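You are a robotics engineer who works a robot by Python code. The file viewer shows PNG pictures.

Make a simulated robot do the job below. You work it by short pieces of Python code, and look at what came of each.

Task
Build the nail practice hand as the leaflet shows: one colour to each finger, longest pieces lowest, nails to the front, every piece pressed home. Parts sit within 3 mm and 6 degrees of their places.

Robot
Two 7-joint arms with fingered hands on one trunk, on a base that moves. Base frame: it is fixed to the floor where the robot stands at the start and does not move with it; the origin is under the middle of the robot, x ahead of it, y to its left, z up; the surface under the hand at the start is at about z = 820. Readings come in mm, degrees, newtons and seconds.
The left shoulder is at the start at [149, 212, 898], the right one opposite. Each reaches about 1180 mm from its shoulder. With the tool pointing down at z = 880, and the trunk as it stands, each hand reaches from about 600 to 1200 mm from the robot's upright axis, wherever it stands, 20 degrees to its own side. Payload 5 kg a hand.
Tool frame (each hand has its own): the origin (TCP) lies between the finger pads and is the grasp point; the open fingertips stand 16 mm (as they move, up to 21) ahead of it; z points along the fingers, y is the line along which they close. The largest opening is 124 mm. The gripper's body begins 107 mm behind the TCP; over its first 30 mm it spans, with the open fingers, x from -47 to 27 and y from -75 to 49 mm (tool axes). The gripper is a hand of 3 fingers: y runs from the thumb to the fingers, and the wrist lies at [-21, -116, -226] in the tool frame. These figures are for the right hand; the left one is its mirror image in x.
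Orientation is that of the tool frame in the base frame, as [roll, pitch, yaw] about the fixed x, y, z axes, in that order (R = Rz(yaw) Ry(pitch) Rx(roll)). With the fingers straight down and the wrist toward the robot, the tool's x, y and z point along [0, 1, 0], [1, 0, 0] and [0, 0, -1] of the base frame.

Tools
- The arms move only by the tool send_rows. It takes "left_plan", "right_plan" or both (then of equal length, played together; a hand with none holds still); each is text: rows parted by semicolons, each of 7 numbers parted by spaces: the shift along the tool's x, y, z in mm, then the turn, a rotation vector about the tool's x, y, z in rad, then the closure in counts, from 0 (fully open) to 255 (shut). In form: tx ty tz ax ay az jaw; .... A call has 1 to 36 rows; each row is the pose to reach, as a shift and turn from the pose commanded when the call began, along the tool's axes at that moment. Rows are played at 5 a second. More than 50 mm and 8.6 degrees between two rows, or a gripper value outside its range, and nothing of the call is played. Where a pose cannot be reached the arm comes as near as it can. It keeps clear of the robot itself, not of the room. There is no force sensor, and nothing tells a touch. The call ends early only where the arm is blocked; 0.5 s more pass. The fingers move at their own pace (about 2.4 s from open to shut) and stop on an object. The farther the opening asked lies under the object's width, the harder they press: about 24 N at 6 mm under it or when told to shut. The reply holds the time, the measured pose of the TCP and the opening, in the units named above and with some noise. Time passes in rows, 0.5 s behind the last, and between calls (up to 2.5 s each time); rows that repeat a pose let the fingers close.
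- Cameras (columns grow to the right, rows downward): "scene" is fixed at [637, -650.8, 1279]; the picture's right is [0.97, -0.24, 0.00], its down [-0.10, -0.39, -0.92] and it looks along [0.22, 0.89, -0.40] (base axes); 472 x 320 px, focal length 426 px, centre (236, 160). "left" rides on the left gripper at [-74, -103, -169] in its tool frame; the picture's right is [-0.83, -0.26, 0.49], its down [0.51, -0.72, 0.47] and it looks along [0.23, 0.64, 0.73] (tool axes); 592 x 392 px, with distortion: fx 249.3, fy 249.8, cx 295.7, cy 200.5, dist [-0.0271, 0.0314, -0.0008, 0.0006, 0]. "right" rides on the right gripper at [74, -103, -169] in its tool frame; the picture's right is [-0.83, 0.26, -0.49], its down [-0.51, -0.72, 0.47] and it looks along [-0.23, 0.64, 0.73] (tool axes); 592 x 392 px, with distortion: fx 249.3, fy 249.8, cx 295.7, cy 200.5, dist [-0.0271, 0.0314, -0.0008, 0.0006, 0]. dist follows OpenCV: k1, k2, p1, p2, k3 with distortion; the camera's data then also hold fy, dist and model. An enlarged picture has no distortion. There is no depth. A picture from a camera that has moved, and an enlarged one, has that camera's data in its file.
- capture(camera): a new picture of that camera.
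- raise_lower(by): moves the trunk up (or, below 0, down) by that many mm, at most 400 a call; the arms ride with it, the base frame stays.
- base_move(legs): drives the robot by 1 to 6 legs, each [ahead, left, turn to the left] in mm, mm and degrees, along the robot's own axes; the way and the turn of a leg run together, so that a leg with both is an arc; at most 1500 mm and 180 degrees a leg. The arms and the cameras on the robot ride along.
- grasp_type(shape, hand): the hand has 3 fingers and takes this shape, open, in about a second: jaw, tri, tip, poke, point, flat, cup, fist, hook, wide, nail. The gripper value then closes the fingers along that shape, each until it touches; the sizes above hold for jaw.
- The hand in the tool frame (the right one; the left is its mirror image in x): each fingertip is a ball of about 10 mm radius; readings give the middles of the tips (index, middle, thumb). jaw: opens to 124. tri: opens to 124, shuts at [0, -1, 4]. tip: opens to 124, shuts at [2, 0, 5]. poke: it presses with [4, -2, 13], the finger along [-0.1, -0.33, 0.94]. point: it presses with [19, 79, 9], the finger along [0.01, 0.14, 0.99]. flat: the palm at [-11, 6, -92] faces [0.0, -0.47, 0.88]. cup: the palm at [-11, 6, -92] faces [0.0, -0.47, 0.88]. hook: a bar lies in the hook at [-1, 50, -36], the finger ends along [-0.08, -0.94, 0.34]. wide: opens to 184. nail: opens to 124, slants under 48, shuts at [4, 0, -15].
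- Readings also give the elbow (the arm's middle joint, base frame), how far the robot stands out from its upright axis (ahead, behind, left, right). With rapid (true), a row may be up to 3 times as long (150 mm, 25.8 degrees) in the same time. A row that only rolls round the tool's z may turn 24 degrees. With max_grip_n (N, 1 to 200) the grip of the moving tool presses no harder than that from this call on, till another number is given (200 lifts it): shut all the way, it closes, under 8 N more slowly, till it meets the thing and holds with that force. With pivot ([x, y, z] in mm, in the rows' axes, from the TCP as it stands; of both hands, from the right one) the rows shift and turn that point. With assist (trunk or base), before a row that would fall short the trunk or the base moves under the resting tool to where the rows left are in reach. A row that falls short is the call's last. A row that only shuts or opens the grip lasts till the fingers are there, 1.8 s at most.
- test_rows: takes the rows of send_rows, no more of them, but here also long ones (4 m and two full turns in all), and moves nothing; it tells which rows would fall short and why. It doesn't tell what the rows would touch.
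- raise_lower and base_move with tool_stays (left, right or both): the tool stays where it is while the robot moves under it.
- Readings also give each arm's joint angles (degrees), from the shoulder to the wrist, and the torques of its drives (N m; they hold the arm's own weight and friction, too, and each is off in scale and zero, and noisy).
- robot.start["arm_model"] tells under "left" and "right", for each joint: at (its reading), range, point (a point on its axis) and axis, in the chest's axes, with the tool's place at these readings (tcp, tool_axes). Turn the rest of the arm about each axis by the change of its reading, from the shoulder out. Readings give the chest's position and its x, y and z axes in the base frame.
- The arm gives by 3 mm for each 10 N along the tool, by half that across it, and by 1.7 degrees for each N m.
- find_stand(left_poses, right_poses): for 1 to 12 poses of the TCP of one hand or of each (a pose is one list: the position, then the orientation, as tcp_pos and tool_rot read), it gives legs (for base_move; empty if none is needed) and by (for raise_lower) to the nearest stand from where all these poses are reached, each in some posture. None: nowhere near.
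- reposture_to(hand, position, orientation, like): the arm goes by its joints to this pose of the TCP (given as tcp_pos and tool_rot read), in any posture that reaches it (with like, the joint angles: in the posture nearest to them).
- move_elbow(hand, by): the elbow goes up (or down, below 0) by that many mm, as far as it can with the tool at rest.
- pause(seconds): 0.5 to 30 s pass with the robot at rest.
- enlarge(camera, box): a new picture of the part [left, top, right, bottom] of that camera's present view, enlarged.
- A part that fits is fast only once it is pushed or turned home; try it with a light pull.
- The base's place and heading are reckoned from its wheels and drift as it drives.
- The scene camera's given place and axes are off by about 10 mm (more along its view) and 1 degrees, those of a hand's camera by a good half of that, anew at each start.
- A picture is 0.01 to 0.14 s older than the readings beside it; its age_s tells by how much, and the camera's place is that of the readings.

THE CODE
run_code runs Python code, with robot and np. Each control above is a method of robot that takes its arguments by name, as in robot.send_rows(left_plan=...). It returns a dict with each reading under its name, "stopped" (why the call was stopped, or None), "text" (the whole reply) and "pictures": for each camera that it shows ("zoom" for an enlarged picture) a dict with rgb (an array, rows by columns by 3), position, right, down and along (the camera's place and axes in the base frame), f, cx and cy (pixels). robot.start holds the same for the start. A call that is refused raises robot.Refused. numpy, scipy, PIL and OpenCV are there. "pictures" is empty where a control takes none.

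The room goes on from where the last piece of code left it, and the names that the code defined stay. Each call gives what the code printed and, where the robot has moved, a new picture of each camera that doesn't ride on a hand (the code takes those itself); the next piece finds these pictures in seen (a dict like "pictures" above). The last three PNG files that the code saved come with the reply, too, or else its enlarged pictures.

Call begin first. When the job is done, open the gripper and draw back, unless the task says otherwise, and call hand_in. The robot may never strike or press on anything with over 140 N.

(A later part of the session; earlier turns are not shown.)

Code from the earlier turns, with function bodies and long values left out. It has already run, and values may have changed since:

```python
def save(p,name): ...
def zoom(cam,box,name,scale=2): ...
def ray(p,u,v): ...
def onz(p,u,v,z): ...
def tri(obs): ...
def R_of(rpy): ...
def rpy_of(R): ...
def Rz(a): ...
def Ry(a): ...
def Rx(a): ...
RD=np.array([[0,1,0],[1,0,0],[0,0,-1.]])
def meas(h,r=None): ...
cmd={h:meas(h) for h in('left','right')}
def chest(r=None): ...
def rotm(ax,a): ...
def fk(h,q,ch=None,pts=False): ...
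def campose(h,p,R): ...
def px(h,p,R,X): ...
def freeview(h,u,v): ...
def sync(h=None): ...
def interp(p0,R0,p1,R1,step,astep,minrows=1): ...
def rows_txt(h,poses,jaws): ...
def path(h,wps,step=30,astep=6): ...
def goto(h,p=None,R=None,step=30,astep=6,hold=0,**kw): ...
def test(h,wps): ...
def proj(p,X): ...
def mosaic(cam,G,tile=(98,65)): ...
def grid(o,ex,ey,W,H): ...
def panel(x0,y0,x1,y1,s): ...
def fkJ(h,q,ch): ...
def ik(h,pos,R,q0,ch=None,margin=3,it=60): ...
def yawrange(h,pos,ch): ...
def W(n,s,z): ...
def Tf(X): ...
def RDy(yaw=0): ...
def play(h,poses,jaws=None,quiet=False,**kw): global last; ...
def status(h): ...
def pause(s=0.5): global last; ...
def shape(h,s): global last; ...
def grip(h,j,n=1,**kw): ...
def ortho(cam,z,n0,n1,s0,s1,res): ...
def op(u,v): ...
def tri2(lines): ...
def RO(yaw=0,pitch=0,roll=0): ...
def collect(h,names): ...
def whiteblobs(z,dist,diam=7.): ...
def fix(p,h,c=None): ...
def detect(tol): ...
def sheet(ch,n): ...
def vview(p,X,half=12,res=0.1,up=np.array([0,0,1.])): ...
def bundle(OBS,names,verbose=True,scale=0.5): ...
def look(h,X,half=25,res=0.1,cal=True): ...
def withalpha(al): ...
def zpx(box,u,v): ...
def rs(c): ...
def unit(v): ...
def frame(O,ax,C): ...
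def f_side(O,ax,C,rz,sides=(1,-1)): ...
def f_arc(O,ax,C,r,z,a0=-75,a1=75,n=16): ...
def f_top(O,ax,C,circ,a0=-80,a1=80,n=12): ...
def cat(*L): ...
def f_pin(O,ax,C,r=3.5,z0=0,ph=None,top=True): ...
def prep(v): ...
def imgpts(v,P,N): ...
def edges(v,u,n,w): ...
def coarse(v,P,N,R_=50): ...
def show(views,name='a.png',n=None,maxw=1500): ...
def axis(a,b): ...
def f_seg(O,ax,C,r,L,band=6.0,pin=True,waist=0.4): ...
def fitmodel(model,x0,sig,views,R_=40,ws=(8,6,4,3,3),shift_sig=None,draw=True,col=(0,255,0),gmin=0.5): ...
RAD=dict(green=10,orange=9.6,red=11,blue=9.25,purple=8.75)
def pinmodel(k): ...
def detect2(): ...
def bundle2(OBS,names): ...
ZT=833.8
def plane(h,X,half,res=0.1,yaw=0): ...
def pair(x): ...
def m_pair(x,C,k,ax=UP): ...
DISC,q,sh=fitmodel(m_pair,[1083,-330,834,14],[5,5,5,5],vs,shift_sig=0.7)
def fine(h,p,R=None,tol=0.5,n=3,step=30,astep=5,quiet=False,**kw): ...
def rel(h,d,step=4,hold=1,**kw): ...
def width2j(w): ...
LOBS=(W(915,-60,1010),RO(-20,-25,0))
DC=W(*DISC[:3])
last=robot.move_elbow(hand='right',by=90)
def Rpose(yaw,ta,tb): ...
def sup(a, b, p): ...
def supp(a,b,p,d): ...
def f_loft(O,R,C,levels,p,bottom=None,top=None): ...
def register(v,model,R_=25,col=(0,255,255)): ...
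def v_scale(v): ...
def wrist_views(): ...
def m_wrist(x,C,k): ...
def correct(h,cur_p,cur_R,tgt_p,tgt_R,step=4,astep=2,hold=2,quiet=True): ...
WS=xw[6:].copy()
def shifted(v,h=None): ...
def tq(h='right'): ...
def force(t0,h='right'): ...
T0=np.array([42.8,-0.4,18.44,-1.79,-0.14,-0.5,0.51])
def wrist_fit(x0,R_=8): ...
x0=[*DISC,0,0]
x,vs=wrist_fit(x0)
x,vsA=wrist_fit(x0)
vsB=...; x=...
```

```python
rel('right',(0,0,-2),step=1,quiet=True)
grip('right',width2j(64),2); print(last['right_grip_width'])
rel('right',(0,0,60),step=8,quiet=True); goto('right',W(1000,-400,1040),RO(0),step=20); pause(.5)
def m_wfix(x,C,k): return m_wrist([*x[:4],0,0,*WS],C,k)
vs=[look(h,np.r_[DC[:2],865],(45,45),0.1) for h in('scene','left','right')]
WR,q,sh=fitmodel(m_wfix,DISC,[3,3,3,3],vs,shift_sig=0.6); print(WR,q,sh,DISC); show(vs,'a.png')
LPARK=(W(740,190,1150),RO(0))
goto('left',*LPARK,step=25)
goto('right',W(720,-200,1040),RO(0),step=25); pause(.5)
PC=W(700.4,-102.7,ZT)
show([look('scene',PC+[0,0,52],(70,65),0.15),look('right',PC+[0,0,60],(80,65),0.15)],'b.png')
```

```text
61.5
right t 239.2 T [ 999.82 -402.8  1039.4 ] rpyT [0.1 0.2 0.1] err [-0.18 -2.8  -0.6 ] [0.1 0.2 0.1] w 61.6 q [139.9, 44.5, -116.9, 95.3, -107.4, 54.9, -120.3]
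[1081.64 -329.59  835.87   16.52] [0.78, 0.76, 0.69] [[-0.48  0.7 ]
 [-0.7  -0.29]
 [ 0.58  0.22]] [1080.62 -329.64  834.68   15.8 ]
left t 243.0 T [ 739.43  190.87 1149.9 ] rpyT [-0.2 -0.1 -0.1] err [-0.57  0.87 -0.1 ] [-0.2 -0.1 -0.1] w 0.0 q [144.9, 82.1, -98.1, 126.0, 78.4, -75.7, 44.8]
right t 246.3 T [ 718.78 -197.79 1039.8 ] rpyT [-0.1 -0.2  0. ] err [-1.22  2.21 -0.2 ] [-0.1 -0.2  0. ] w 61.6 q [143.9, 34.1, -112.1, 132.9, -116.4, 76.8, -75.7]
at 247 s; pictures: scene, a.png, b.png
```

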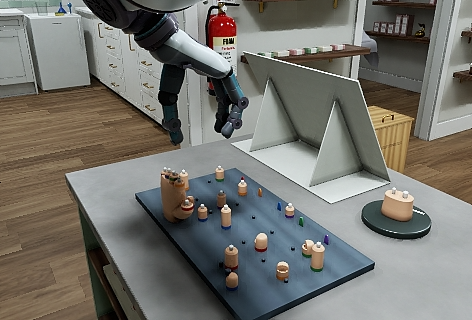

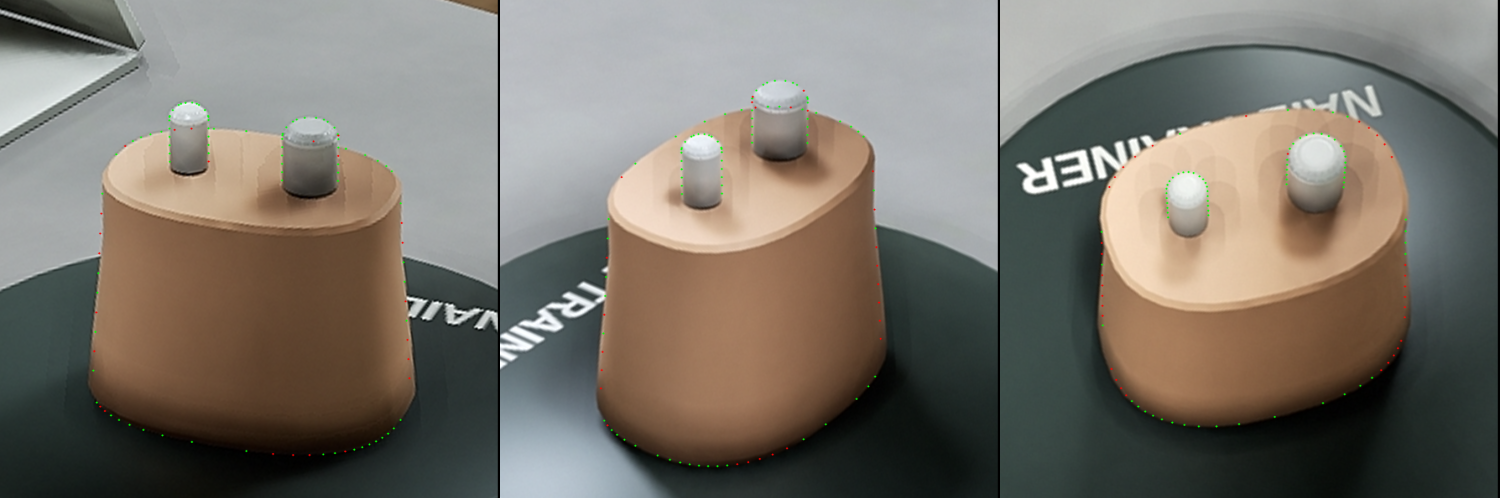

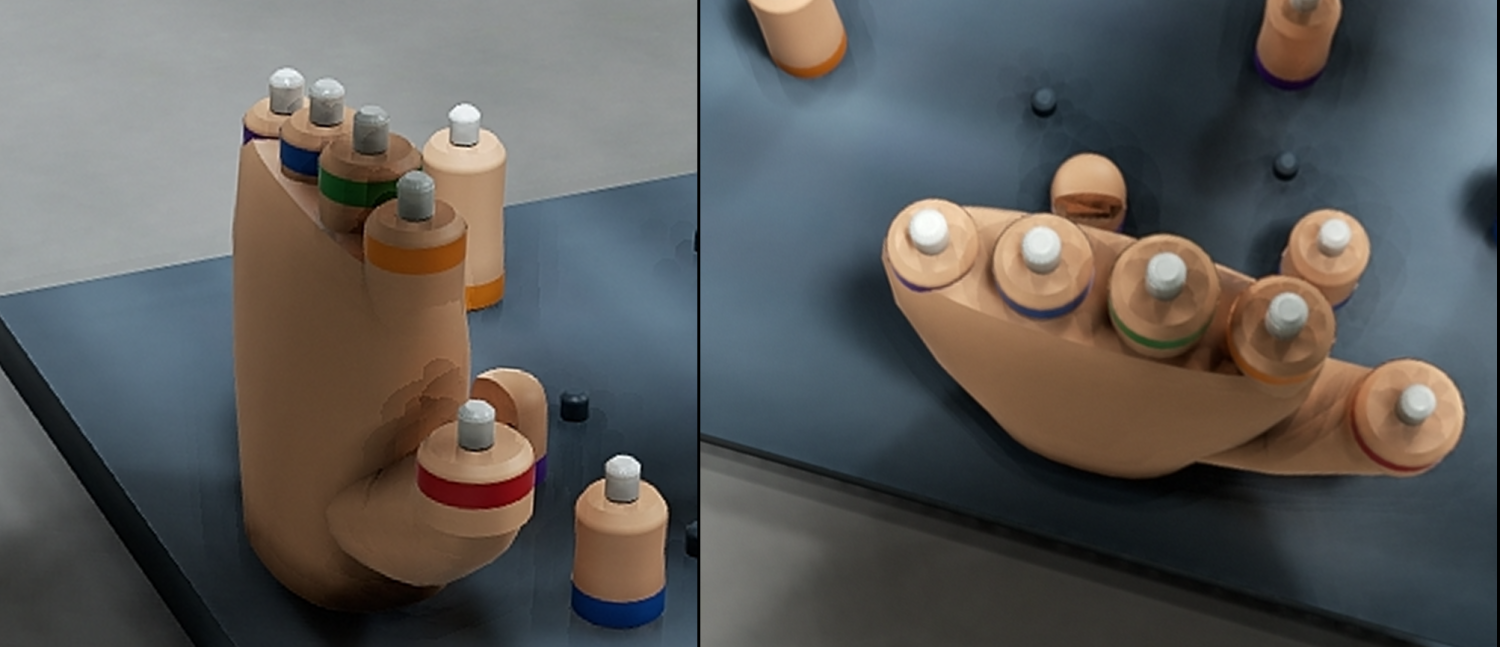

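```python
FING=['red','orange','green','blue','purple']
PY=dict(red=-64.05,orange=-34.0,green=-11.5,blue=11.55,purple=33.0); PZ=dict(red=58,orange=92,green=96,blue=92,purple=84)
def f_knuckle(O,ax,C,r,b1=3.2,b2=8.2):
    return cat(f_pin(O,ax,C),f_arc(O,ax,C,r,-b1,-55,55,7),f_arc(O,ax,C,r,-b2,-55,55,7))
def m_palm0(x,C,k):
    O=W(*x[:3]);R=Rpose(x[3],0,0);ax=R[:,2]; py=dict(PY,purple=x[4]);pz=dict(PZ,purple=x[5])
    return cat(*[f_knuckle(O+R@[0,py[c],pz[c]],ax,C,RAD[c]+x[6],x[7],x[8]) for c in FING],f_loft(O+R[:,1]*x[9],R,C,[],2.54,(0,x[10],x[11])))
vs=[look('scene',PC+[0,0,52],(55,65),0.1),look('right',PC+[0,0,60],(80,55),0.1)]
goto('left',W(760,60,1080),RO(-10,-10,0),step=25,hold=2);pause(.5)
vs.append(look('left',PC+[0,0,55],(70,65),0.1))
xp,q,sh=fitmodel(m_palm0,[700.4,-102.7,ZT,0.9,33,84,0.5,3.2,8.2,0,26.5,18.3],[1,1,1,1,2,3,1,1,1,1,1,1],vs,shift_sig=0.6,ws=(20,15,10,8,6,4,3,3),R_=15); print(xp,q,sh); show(vs[:2],'a.png');show(vs[2:],'b.png')
goto('left',*LPARK,step=25)
```

```text
left t 248.9 T [ 760.81   60.63 1077.8 ] rpyT [  0.  -10.3 -10. ] err [ 0.81  0.63 -2.2 ] [-0.05 -0.3  -0.  ] w 0.0 q [136.2, 74.2, -103.2, 135.0, 57.3, -61.3, 60.0]
[ 700.61 -102.69  833.35    0.91   33.59   84.86    0.23    2.59    8.04    0.53   26.65   18.95] [0.83, 0.84, 0.76] [[-0.14 -0.51]
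 [ 0.89 -0.3 ]
 [ 0.93  0.12]]
left t 251.0 T [ 739.55  191.25 1150.7 ] rpyT [-0.3 -0.3 -0.2] err [-0.45  1.25  0.7 ] [-0.3 -0.3 -0.2] w 0.0 q [141.4, 82.2, -95.2, 126.0, 77.8, -75.6, 44.8]
at 251 s; pictures: scene, a.png, b.png
```

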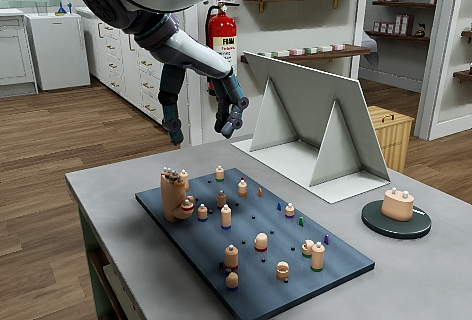

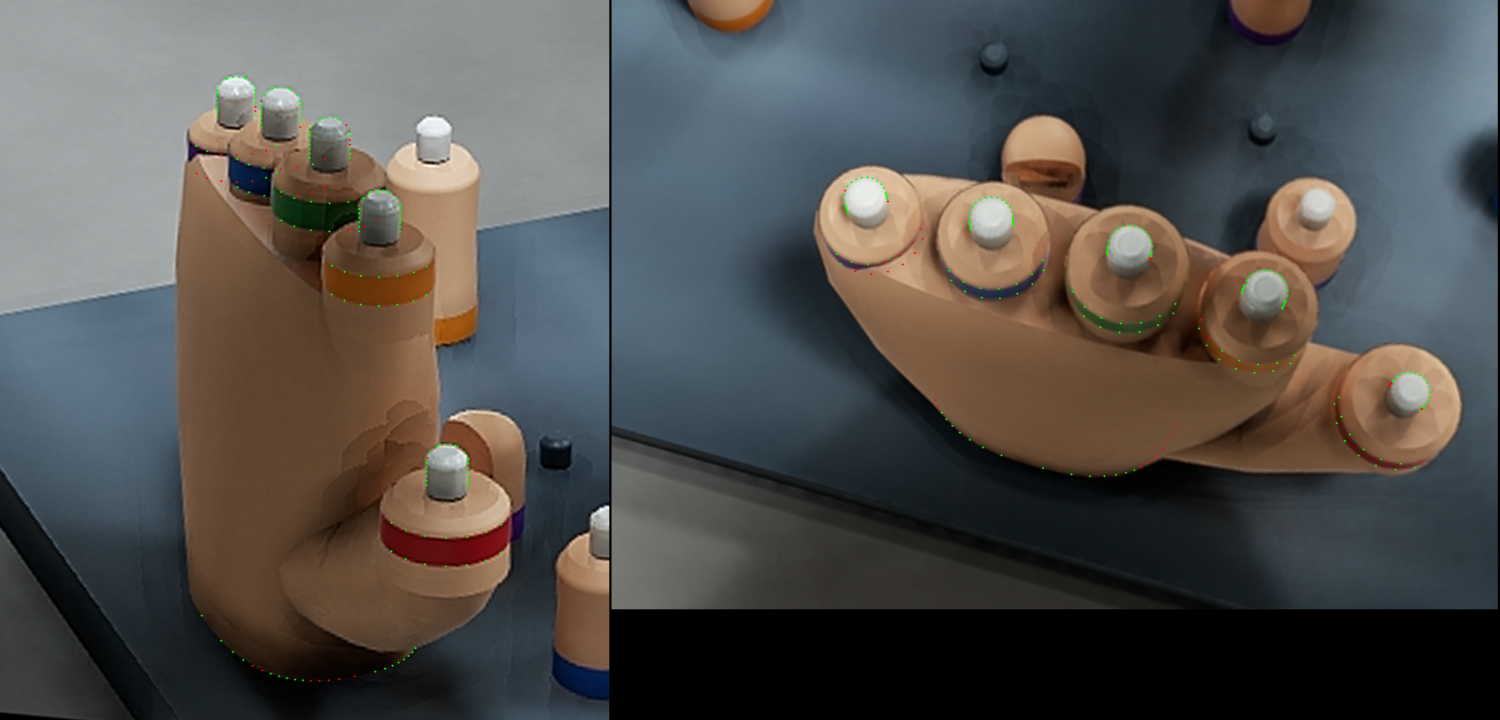

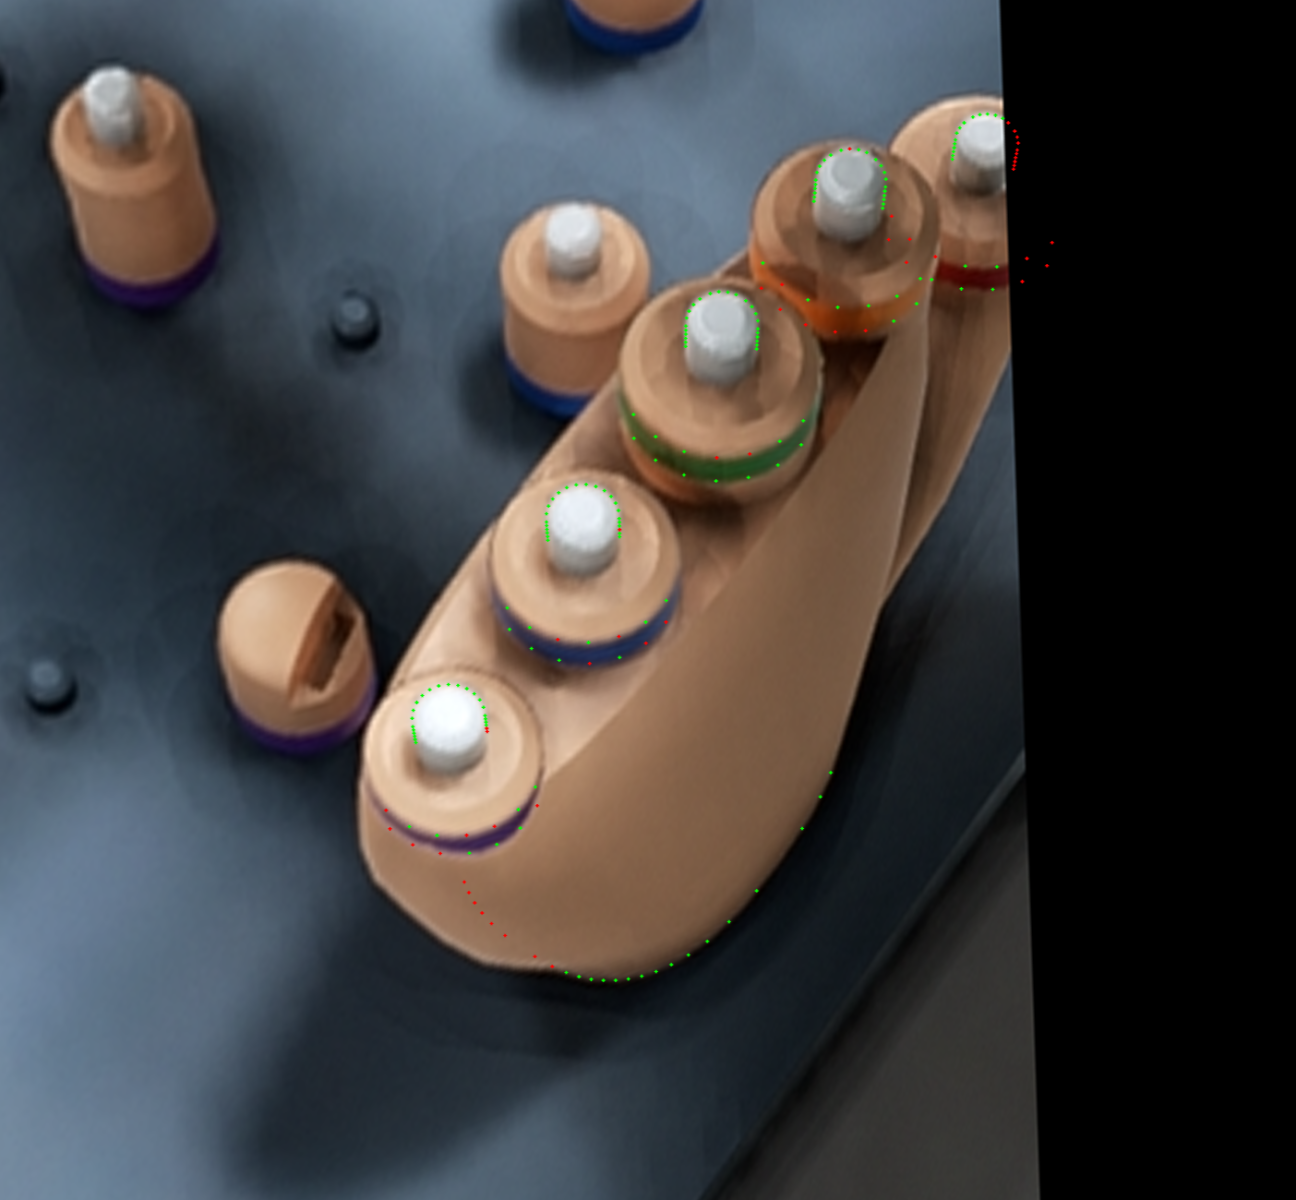

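```python
PY['purple']=33.6;PZ['purple']=84.9
fine('right',W(701.5,-104,965),RO(0.9),n=2)
goto('right',cmd['right'][0]+[0,0,903-meas('right')[0][2]],None,step=6,hold=2)
v1=look('scene',PC+[0,0,75],(70,65),0.2)
grip('right',255,3,max_grip_n=22); print(last['right_grip_width'],last['right_fingertips']); status('right')
v2=look('scene',PC+[0,0,75],(70,65),0.2)
show([v1,v2],'b.png')
```

```text
right at [ 700.67 -105.39  964.2 ] miss [-0.83 -1.39 -0.8 ] rot [-0.1 -0.   0.1] w 61.6 n 1
right t 257.6 T [ 701.83 -105.01  901.7 ] rpyT [-0.1  0.   1. ] err [-0.04  0.21 -0.7 ] [-0.1 -0.   0.1] w 61.7 q [129.9, 18.4, -117.0, 126.4, -130.0, 78.8, -62.5]
18.0 [[12.4, 16.8, 4.5], [-12.8, 16.8, 4.7], [0.1, -23.7, 3.8]]
right t 260.2 T [ 701.61 -105.04  901.5 ] rpyT [-0.1  0.   1. ] err [-0.26  0.17 -0.9 ] [-0.1 -0.   0.1] w 18.0 q [129.9, 18.4, -117.0, 126.4, -130.1, 78.8, -62.4]
at 260 s; pictures: scene, b.png
```

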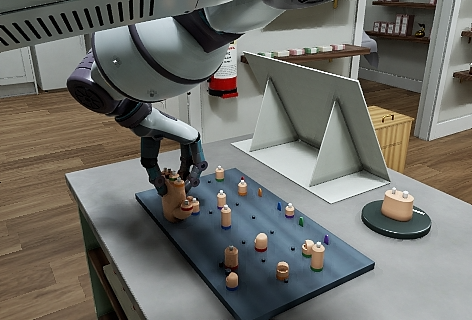

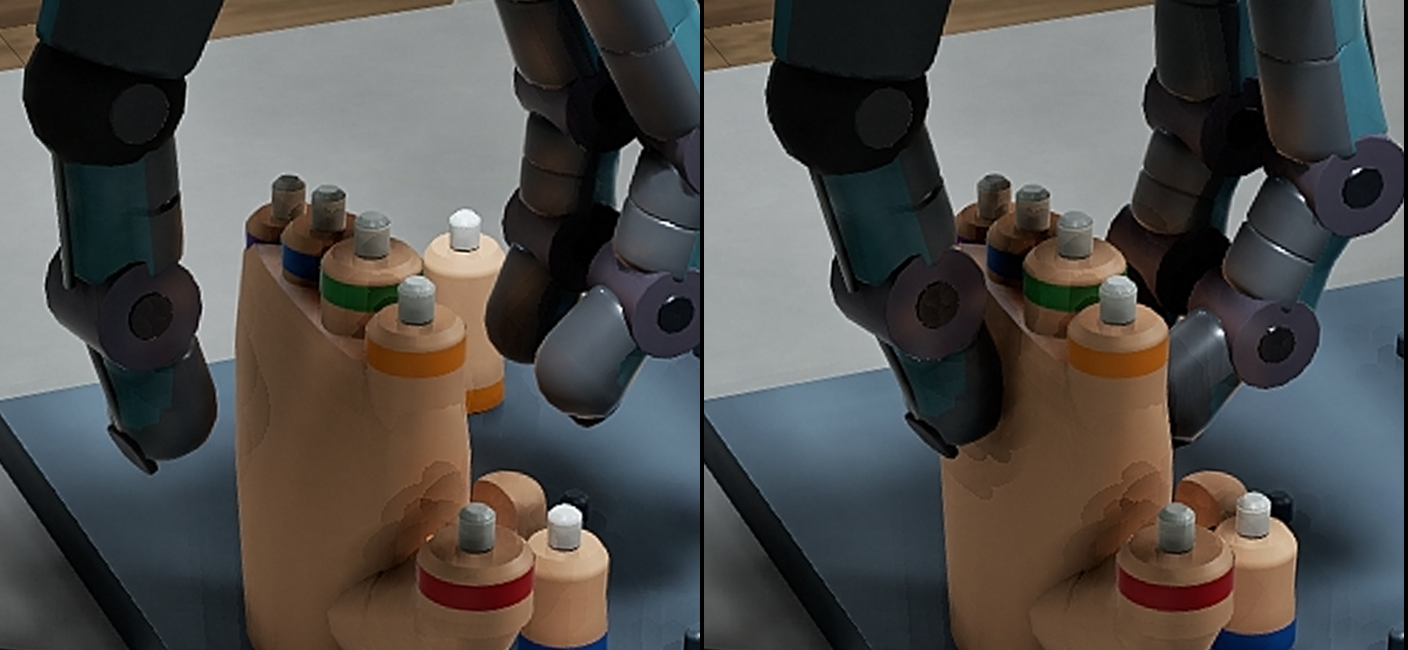

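```python
rel('right',(0,0,20),step=4,quiet=True); rel('right',(0,0,130),step=15); print(last['right_grip_width'],last['right_fingertips'])
play('right',path('right',[(W(820,-260,1150),RO(0)),(W(880,-300,1270),RO(5,0,20))],step=20,astep=4)); print(last['right_grip_width'],last['right_fingertips'])
goto('left',W(860,-30,1090),RO(-30,-55,0),astep=5,hold=2);pause(.5)
pm,Rm=meas('right'); tg=pm+Rm[:,2]*45
vu=look('left',tg,(75,70),0.13); vr=look('right',pm,(70,60),0.15); show([vu,vr],'a.png')
```

```text
right t 263.9 T [ 702.56 -104.29 1054.5 ] rpyT [-0. -0.  1.] err [0.7  0.93 2.1 ] [ 0.  -0.   0.1] w 17.9 q [143.2, 22.0, -106.8, 127.9, -111.9, 80.3, -71.0]
17.9 [[13.3, 16.2, 5.3], [-12.8, 16.8, 4.7], [0.1, -23.7, 3.8]]
right t 268.1 T [ 879.86 -298.74 1270.6 ] rpyT [20.3  -0.09  5.17] err [-0.14  1.26  0.6 ] [ 0.31 -0.07  0.17] w 17.9 q [147.4, 50.8, -97.9, 105.8, -87.5, 62.5, -118.7]
17.9 [[13.3, 16.2, 5.3], [-12.8, 16.8, 4.7], [0.1, -23.7, 3.8]]
left t 271.3 T [ 860.29  -30.6  1091.8 ] rpyT [  0.  -55.2 -30.1] err [ 0.29 -0.6   1.8 ] [-0.1  -0.17 -0.1 ] w 0.0 q [102.7, 70.7, -87.8, 127.6, -28.7, -28.1, 108.3]
at 272 s; pictures: scene, a.png
```

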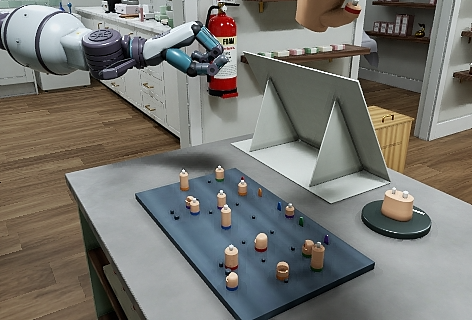

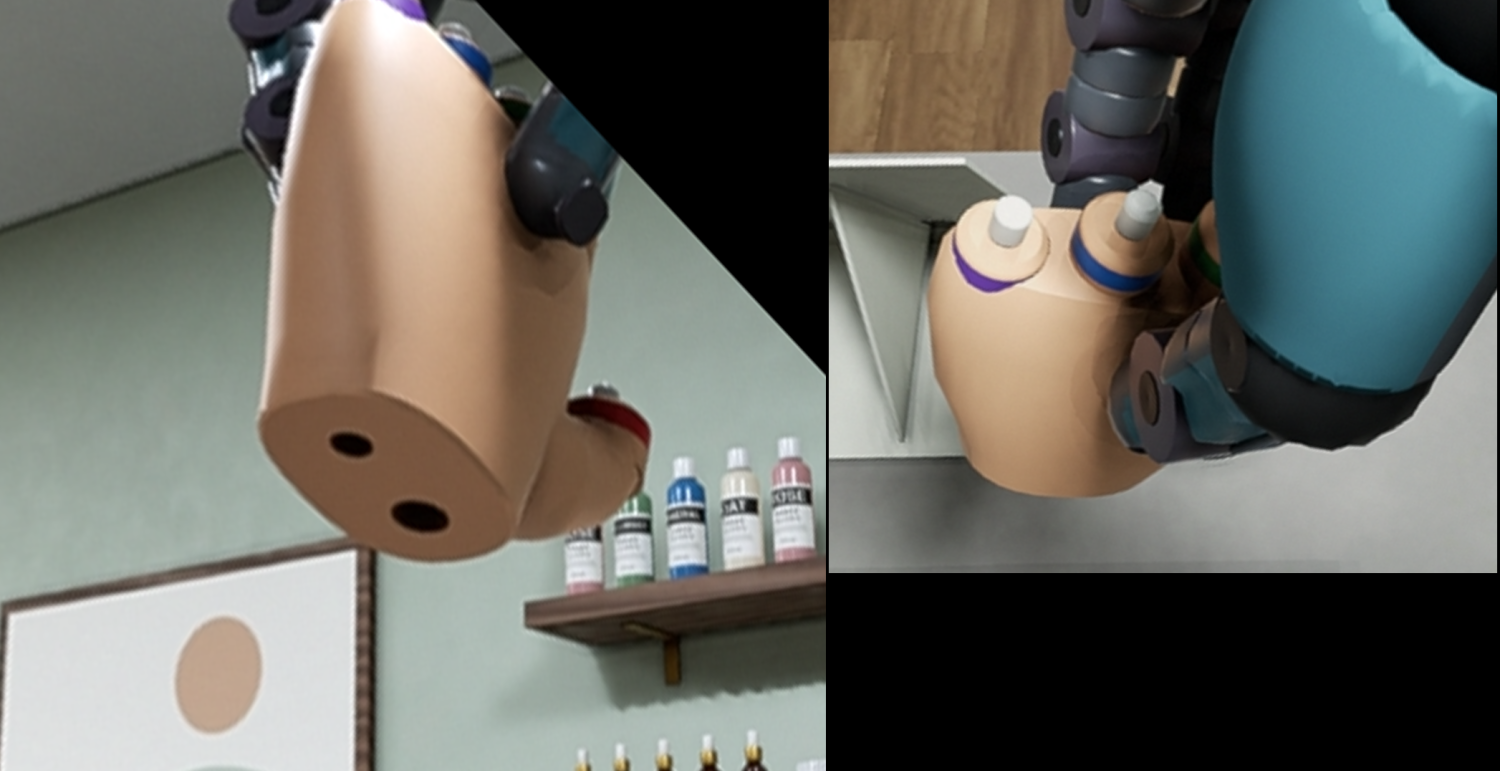

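```python
def f_loop(O,R,C,pts):
    pts=np.c_[pts,np.zeros(len(pts))]; P=O+pts@R.T; T=np.roll(P,-1,0)-np.roll(P,1,0)
    return P,[unit(np.cross(t,p-C)) for t,p in zip(T,P)]
circ=lambda r,n=20:np.c_[r*np.cos(np.arange(n)*2*np.pi/n),r*np.sin(np.arange(n)*2*np.pi/n)]
Rp0=Rm@RD.T
def m_under(x,C,k):
    O=pm+Rp0@np.array([x[0],x[1],-68+x[2]]); R=Rp0@Rz(x[3])
    out=np.array([supp(x[4],x[5],2.54,np.array([np.cos(t),np.sin(t)])) for t in np.radians(np.arange(0,360,8))])
    return cat(f_loop(O,R,C,out),f_loop(O,R,C,circ(x[6])+[x[10],x[8]]),f_loop(O,R,C,circ(x[7])+[x[10],x[9]]))
vu=look('left',pm+Rm[:,2]*68,(35,30),0.08)
xu,q,sh=fitmodel(m_under,[-1,2,0,0,26.6,18.9,5.2,3.7,-11,12,0],[4,4,1,3,1,1,1,1,2,2,1],[vu],R_=60,ws=(15,10,8,6,4,3,3)); print(xu,q)
goto('left',*LOBS,astep=5)
WY=16.2; WT=W(1080.6,-329.6,878.7)
play('right',path('right',[(W(980,-330,1150),RO(WY)),(W(1080.6,-331,1080),RO(WY)),(W(1081,-332,990),RO(WY))],step=15,astep=4)); pause(.5)
vs=[look(h,WT+[0,0,65],(70,85),0.2) for h in('scene','left')]; show([vu]+vs,'a.png')
```

```text
[ -2.16   2.54   0.02   0.35  27.02  19.13   5.29   3.77 -11.94  11.22   1.01] [0.79]
left t 273.9 T [ 916.13  -63.02 1012.1 ] rpyT [  0.  -25.2 -20. ] err [ 1.13 -3.02  2.1 ] [-0.07 -0.19 -0.  ] w 0.0 q [125.2, 54.8, -107.5, 118.4, 26.4, -42.6, 77.1]
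right t 279.9 T [1079.12 -333.36  988.  ] rpyT [-0.2 -0.3 16.4] err [-1.88 -1.36 -2.  ] [-0.11 -0.34  0.2 ] w 17.3 q [125.3, 34.9, -106.4, 77.1, -101.1, 47.3, -145.8]
at 280 s; pictures: scene, a.png
```

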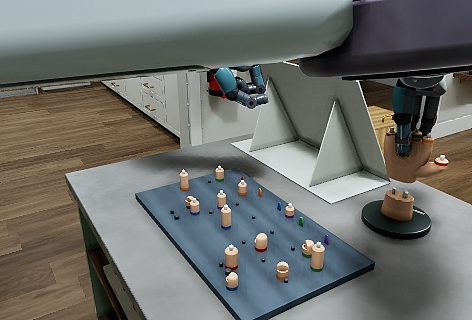

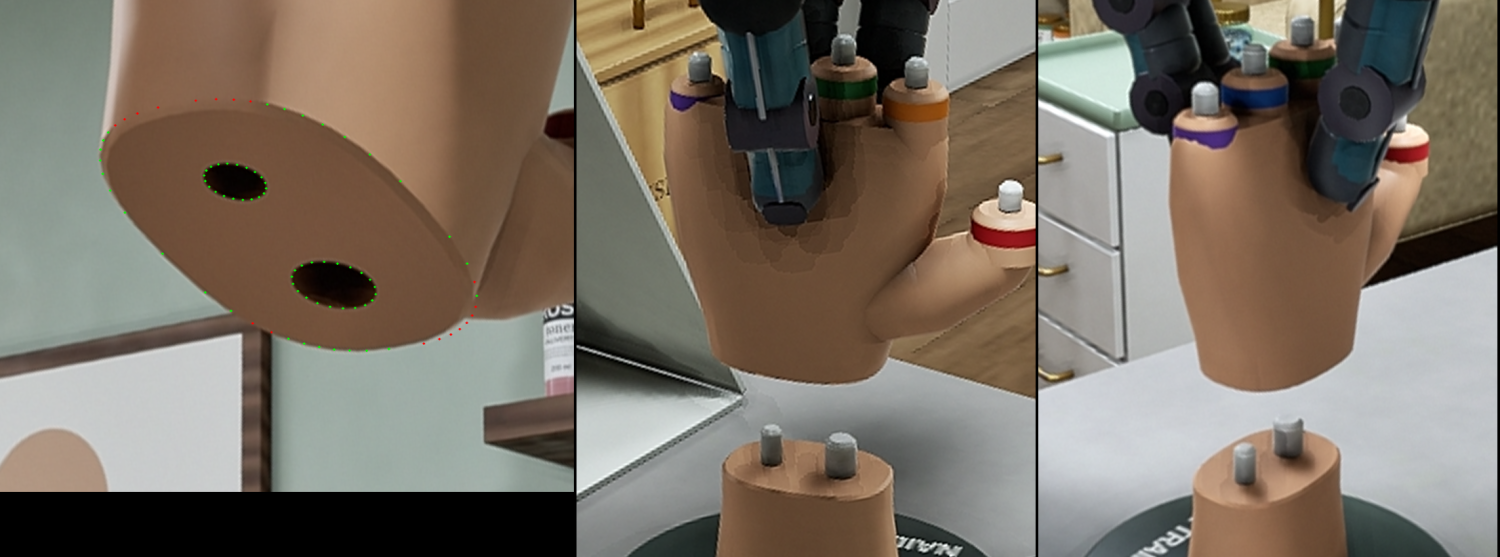

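```python
PY={k:v-1.0 for k,v in PY.items()}
def m_palm(x,C,k):
    O=W(*x[:3]);R=Rpose(*x[3:6]);ax=R[:,2]
    fs=[('red','orange','green','purple'),('purple','blue','green')][k] if k<2 else FING
    return cat(*[f_knuckle(O+R@[0,PY[c],PZ[c]-0.4],ax,C,RAD[c]+.23,2.6,8.0) for c in fs],f_loft(O+R[:,1]*-0.47,R,C,[],2.54,(0.3,26.65,18.95)))
WPOSE=[1080.6,-329.6,834.7,WY]
def palm_fit(x0,R_=20,RR=20):
    vs=[look(h,np.r_[WT[:2],(x0[2]+104+845)/2]+W(5,-15,0)*(h=='scene'),(68 if h=='scene' else 50,(x0[2]+104-845)/2+12),0.12) for h in('scene','left')]
    rg=[register(v,lambda C:m_wfix(WPOSE,C,0),RR) for v in vs]
    x,q,sh=fitmodel(m_palm,x0,[3,3,3,2,2,2],vs,R_=R_); print('reg',rg,'\nfit',x,q,'off',x[:3]-Tf(WT),x[3]-WY,'tcp',Tf(meas('right')[0]),'cmd',Tf(cmd['right'][0])); return x,vs
pm,Rm=meas('right'); x0=[*Tf(pm+Rm@[3.3,-1.2,68]),WY,0,0]
x,vs=palm_fit(x0,35); show(vs,'a.png')
```

```text
reg [(0.66, array([ 0.08, -0.69])), (0.63, array([-0.32, -0.1 ]))] 
fit [1075.37 -329.57  919.22   16.44    1.23   -0.67] [0.78, 0.64] off [-5.23  0.03 40.52] 0.2352686735404781 tcp [1079.31 -333.41  988.  ] cmd [1081. -332.  990.]
at 280 s; pictures: a.png
```

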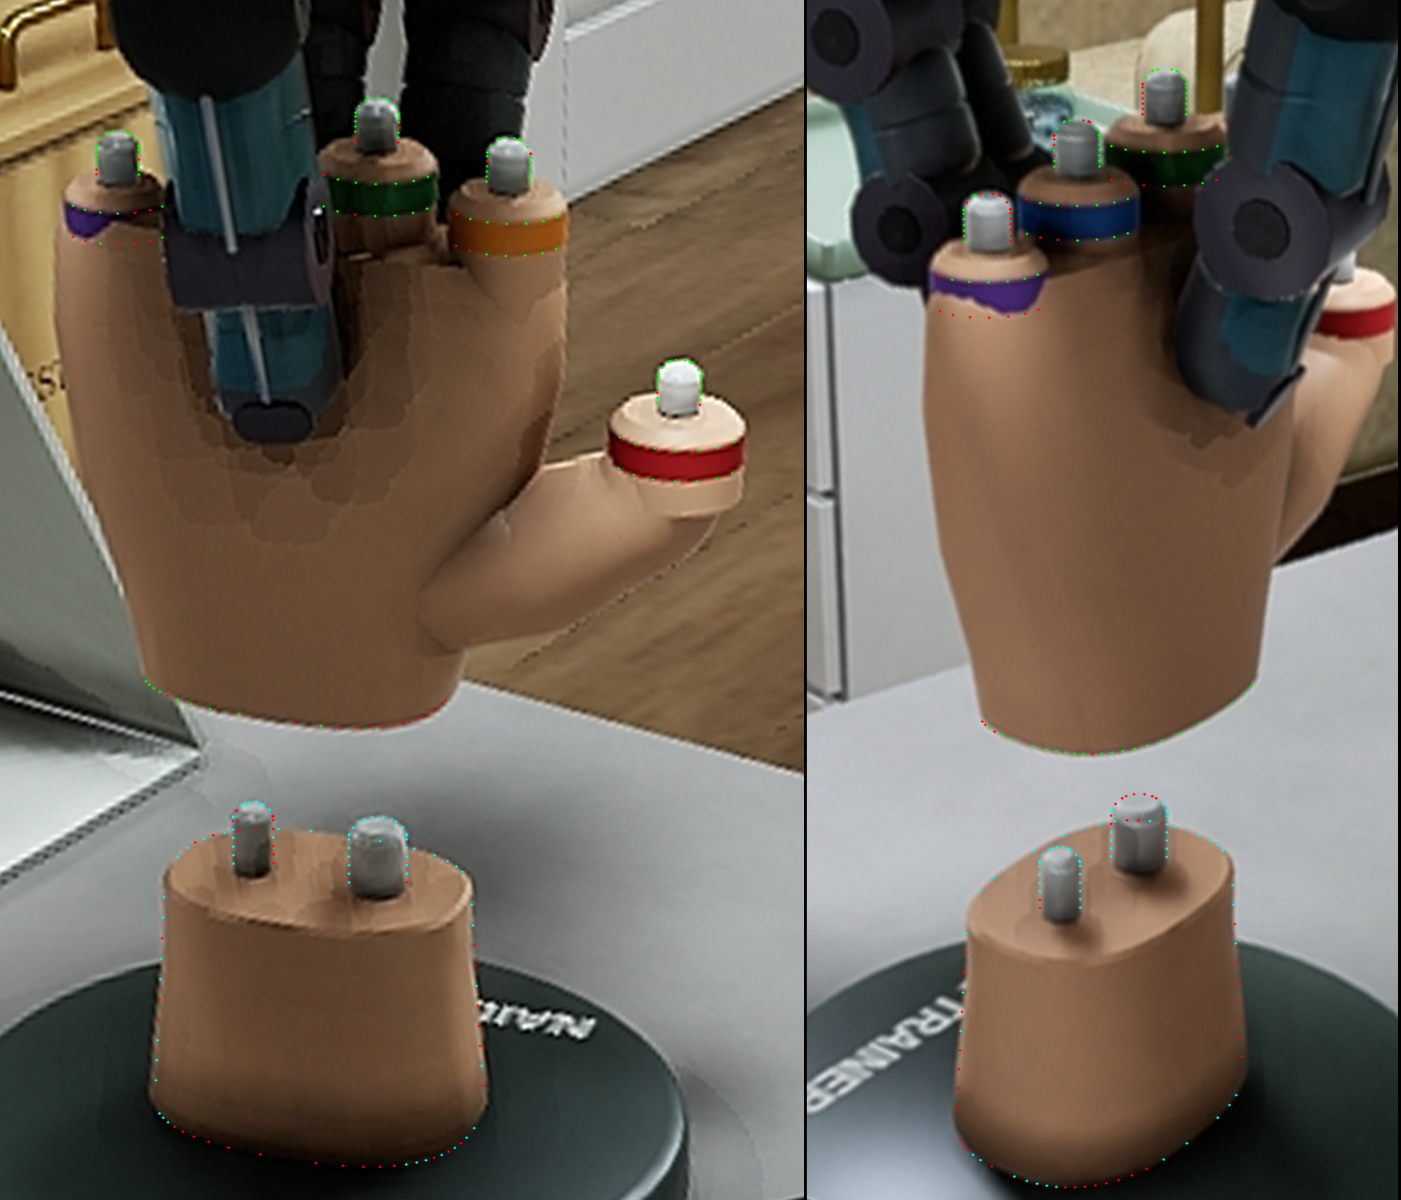

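```python
for it in range(6):
    tgt=WT+[0,0,15.5]
    correct('right',W(*x[:3]),Rpose(*x[3:6]) if it==0 else np.eye(3),tgt,Rpose(WY,0,0) if it==0 else np.eye(3),step=4); pause(.5)
    x,vs=palm_fit([*Tf(tgt),WY,0,0],28,12)
    if np.linalg.norm(x[:2]-Tf(WT)[:2])<0.45: break
show(vs,'a.png'); T0=tq()
```

```text
reg [(0.41, array([ 0.08, -0.64])), (0.31, array([-0.07, -0.14]))] 
fit [1081.55 -330.73  894.65   15.43    0.47   -0.06] [0.77, 0.74] off [ 0.95 -1.13 15.95] -0.7703344340242424 tcp [1084.54 -331.64  964.6 ] cmd [1084.74 -331.23  965.09]
reg [(0.33, array([ 0.13, -0.63])), (0.29, array([-0.11, -0.06]))] 
fit [1080.26 -329.04  894.07   15.35    0.59    0.05] [0.8, 0.75] off [-0.34  0.56 15.37] -0.8504625181925984 tcp [1083.73 -329.83  964.4 ] cmd [1083.79 -330.09  964.64]
reg [(0.34, array([ 0.14, -0.63])), (0.32, array([-0.13, -0.14]))] 
fit [1080.42 -329.06  894.05   15.26    0.44    0.03] [0.76, 0.76] off [-0.18  0.54 15.35] -0.9444375345073297 tcp [1083.73 -329.83  964.4 ] cmd [1084.12 -330.66  964.78]
reg [(0.39, array([ 0.16, -0.63])), (0.31, array([-0.13, -0.14]))] 
fit [1080.54 -329.19  894.65   15.28    0.56    0.03] [0.75, 0.75] off [-0.06  0.41 15.95] -0.9171180758514446 tcp [1083.86 -331.13  965.6 ] cmd [1084.3  -331.19  964.92]
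at 286 s; pictures: scene, a.png
```

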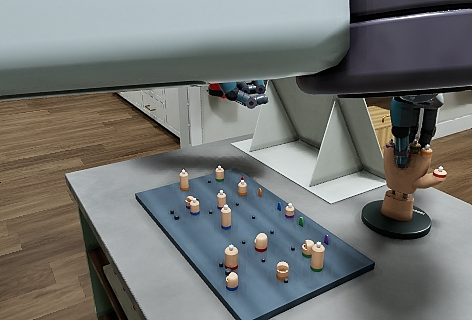

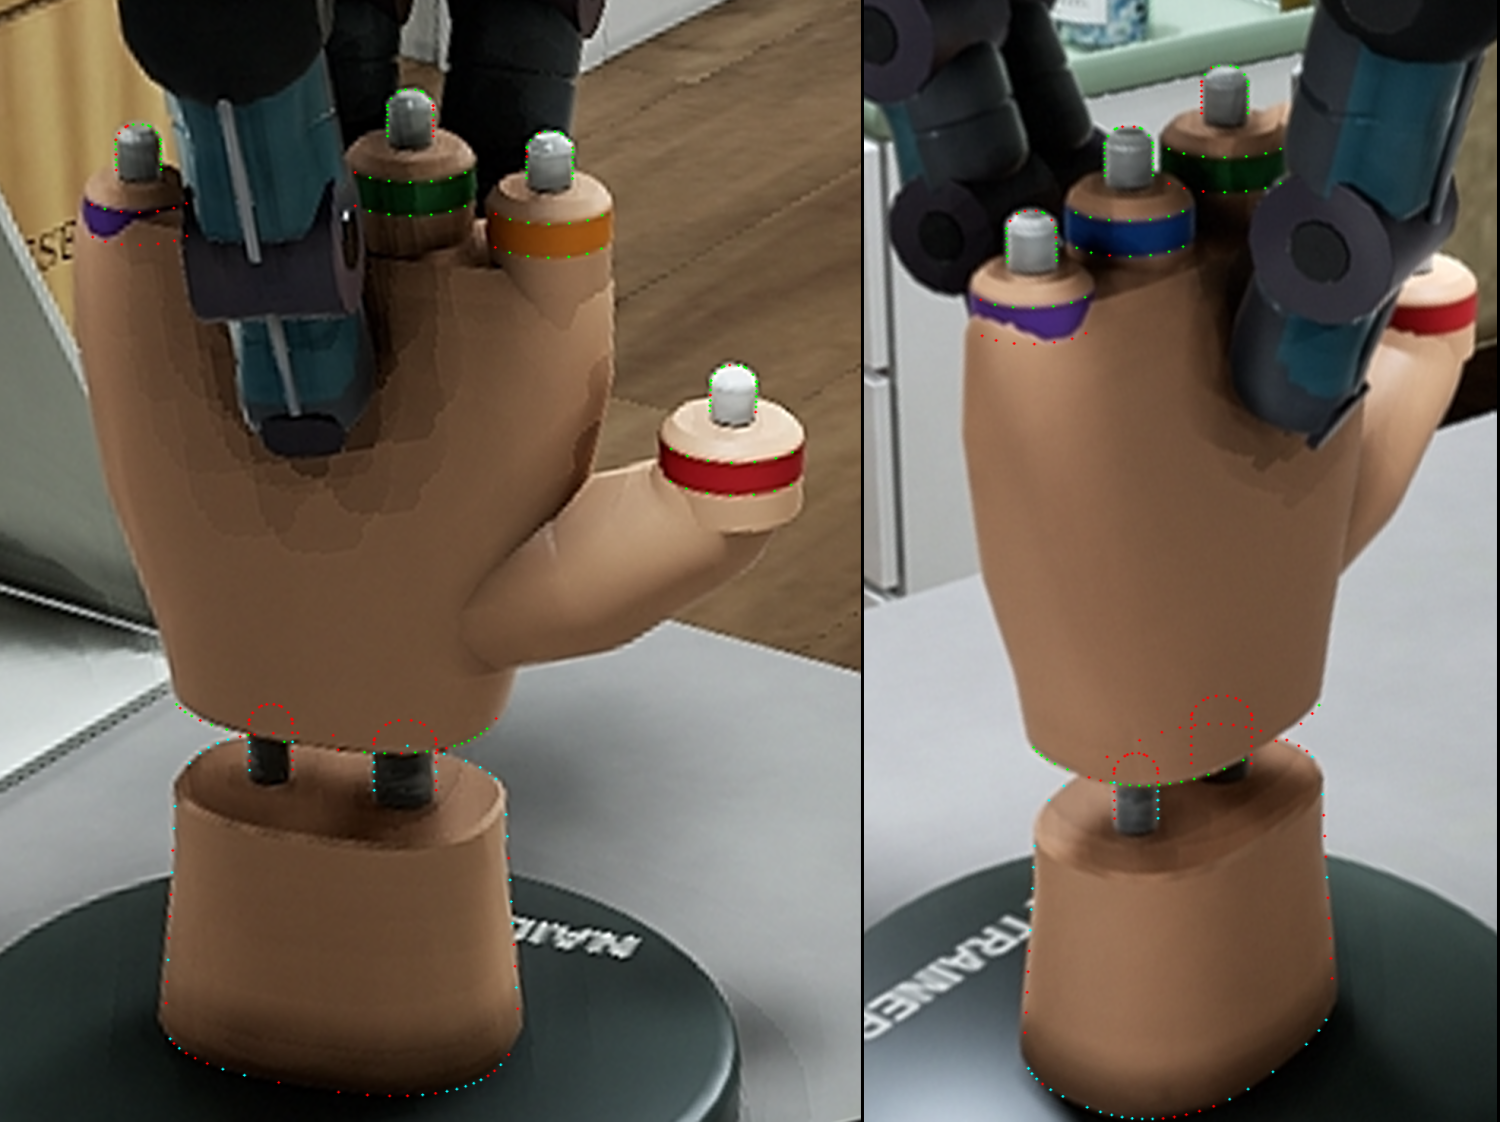

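```python
def down(total,stepmm=2.5,fmax=8,h='right',row=1.25,verbose=True,d=(0,0,-1)):
    done=0;log=[]
    while done<total-1e-6:
        s=min(stepmm,total-done); rel(h,np.array(d)*s,step=row,quiet=True); done+=s
        f=force(T0,h); log.append((done,*Tf(meas(h)[0]),*f))
        if f[2]>fmax: break
    if verbose: print(np.array(log))
    return np.array(log)
correct('right',W(*x[:3]),Rz(0),W(*x[:3])+W(0,-0.3,-1),Rz(0.7))
down(14,fmax=6); pause(.5)
x,vs=palm_fit([*Tf(WT)[:2],x[2]+meas('right')[0][2]-965.6,WY,0,0],20,12); show(vs,'a.png')
```

```text
[[   2.5  1084.58 -331.86  961.6    -0.81    0.06   -0.18]
 [   5.   1084.43 -333.07  957.7    -0.55    0.38    0.24]
 [   7.5  1083.68 -331.38  954.9     2.37    1.38   -1.34]
 [  10.   1082.66 -332.02  954.4    -0.28   -0.27    0.11]
 [  12.5  1084.68 -330.85  951.6    -2.32   -0.91    0.26]
 [  14.   1082.7  -331.51  948.4     1.17    0.14   -0.85]]
reg [(0.27, array([ 0.17, -0.79])), (0.19, array([-0.15, -0.19]))] 
fit [1080.36 -329.31  879.72   16.01    1.18   -0.55] [0.76, 0.81] off [-0.24  0.29  1.02] -0.18876538518670571 tcp [1082.67 -331.6   948.4 ] cmd [1084.33 -331.45  949.92]
at 292 s; pictures: scene, a.png
```

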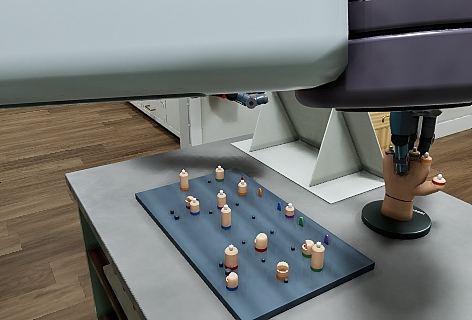

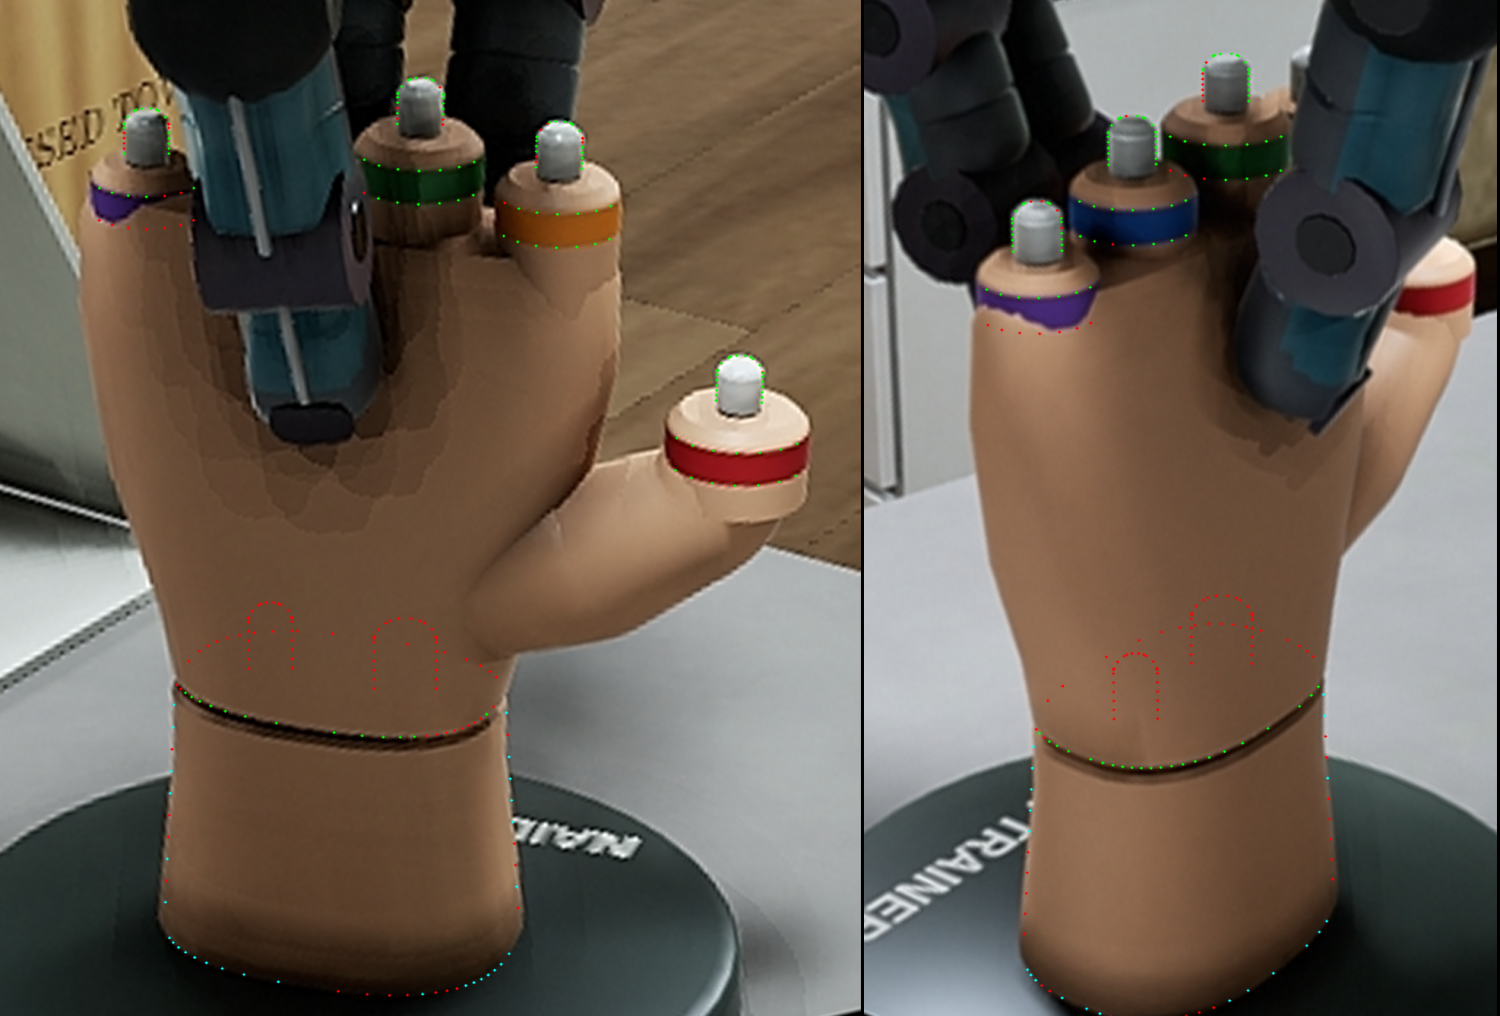

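```python
down(12,2,fmax=12); pause(.5)
x,vs=palm_fit([*Tf(WT),WY,0,0],12,15)
zc=meas('right')[0][2]
goto('right',np.r_[cmd['right'][0][:2],zc+0.5],None,step=2,hold=1,quiet=True); print(Tf(meas('right')[0]),force(T0))
down(3,1.5,d=(0,0,1)); pause(.5)
x,vs2=palm_fit([*Tf(WT),WY,0,0],12,15); show([v['rgb'] for v in vs2],'a.png')
```

```text
[[   2.   1082.54 -331.36  948.1     1.19    1.2     1.51]
 [   4.   1084.23 -331.65  949.1     1.42    1.68    3.96]
 [   6.   1084.1  -331.72  949.     -0.26    2.22    6.67]
 [   8.   1084.5  -331.42  948.8    -2.28    0.76    9.69]
 [  10.   1084.82 -331.41  948.7    -1.66    0.74   11.85]
 [  12.   1085.33 -330.42  949.9    -0.01    1.71   13.67]]
reg [(0.24, array([ 0.22, -0.84])), (0.2, array([-0.87, -0.04]))] 
fit [1080.37 -329.02  879.3    15.62    0.31   -0.01] [0.78, 0.8] off [-0.23  0.58  0.6 ] -0.5802299580360497 tcp [1085.45 -330.35  949.9 ] cmd [1084.33 -331.45  937.92]
[1086.02 -331.25  948.5 ] [-0.07  0.37 -1.08]
[[   1.5  1085.22 -332.16  952.5    -1.06   -0.23   -0.3 ]
 [   3.   1084.46 -330.89  953.6     0.81    0.99   -1.49]]
reg [(0.14, array([0.83, 0.37])), (0.12, array([-0.74, -0.38]))] 
fit [1082.05 -327.96  879.61   15.75   -0.31   -1.32] [0.38, 0.29] off [1.45 1.64 0.91] -0.4484347856976747 tcp [1084.43 -330.98  953.6 ] cmd [1084.33 -331.45  953.4 ]
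at 301 s; pictures: scene, a.png
```

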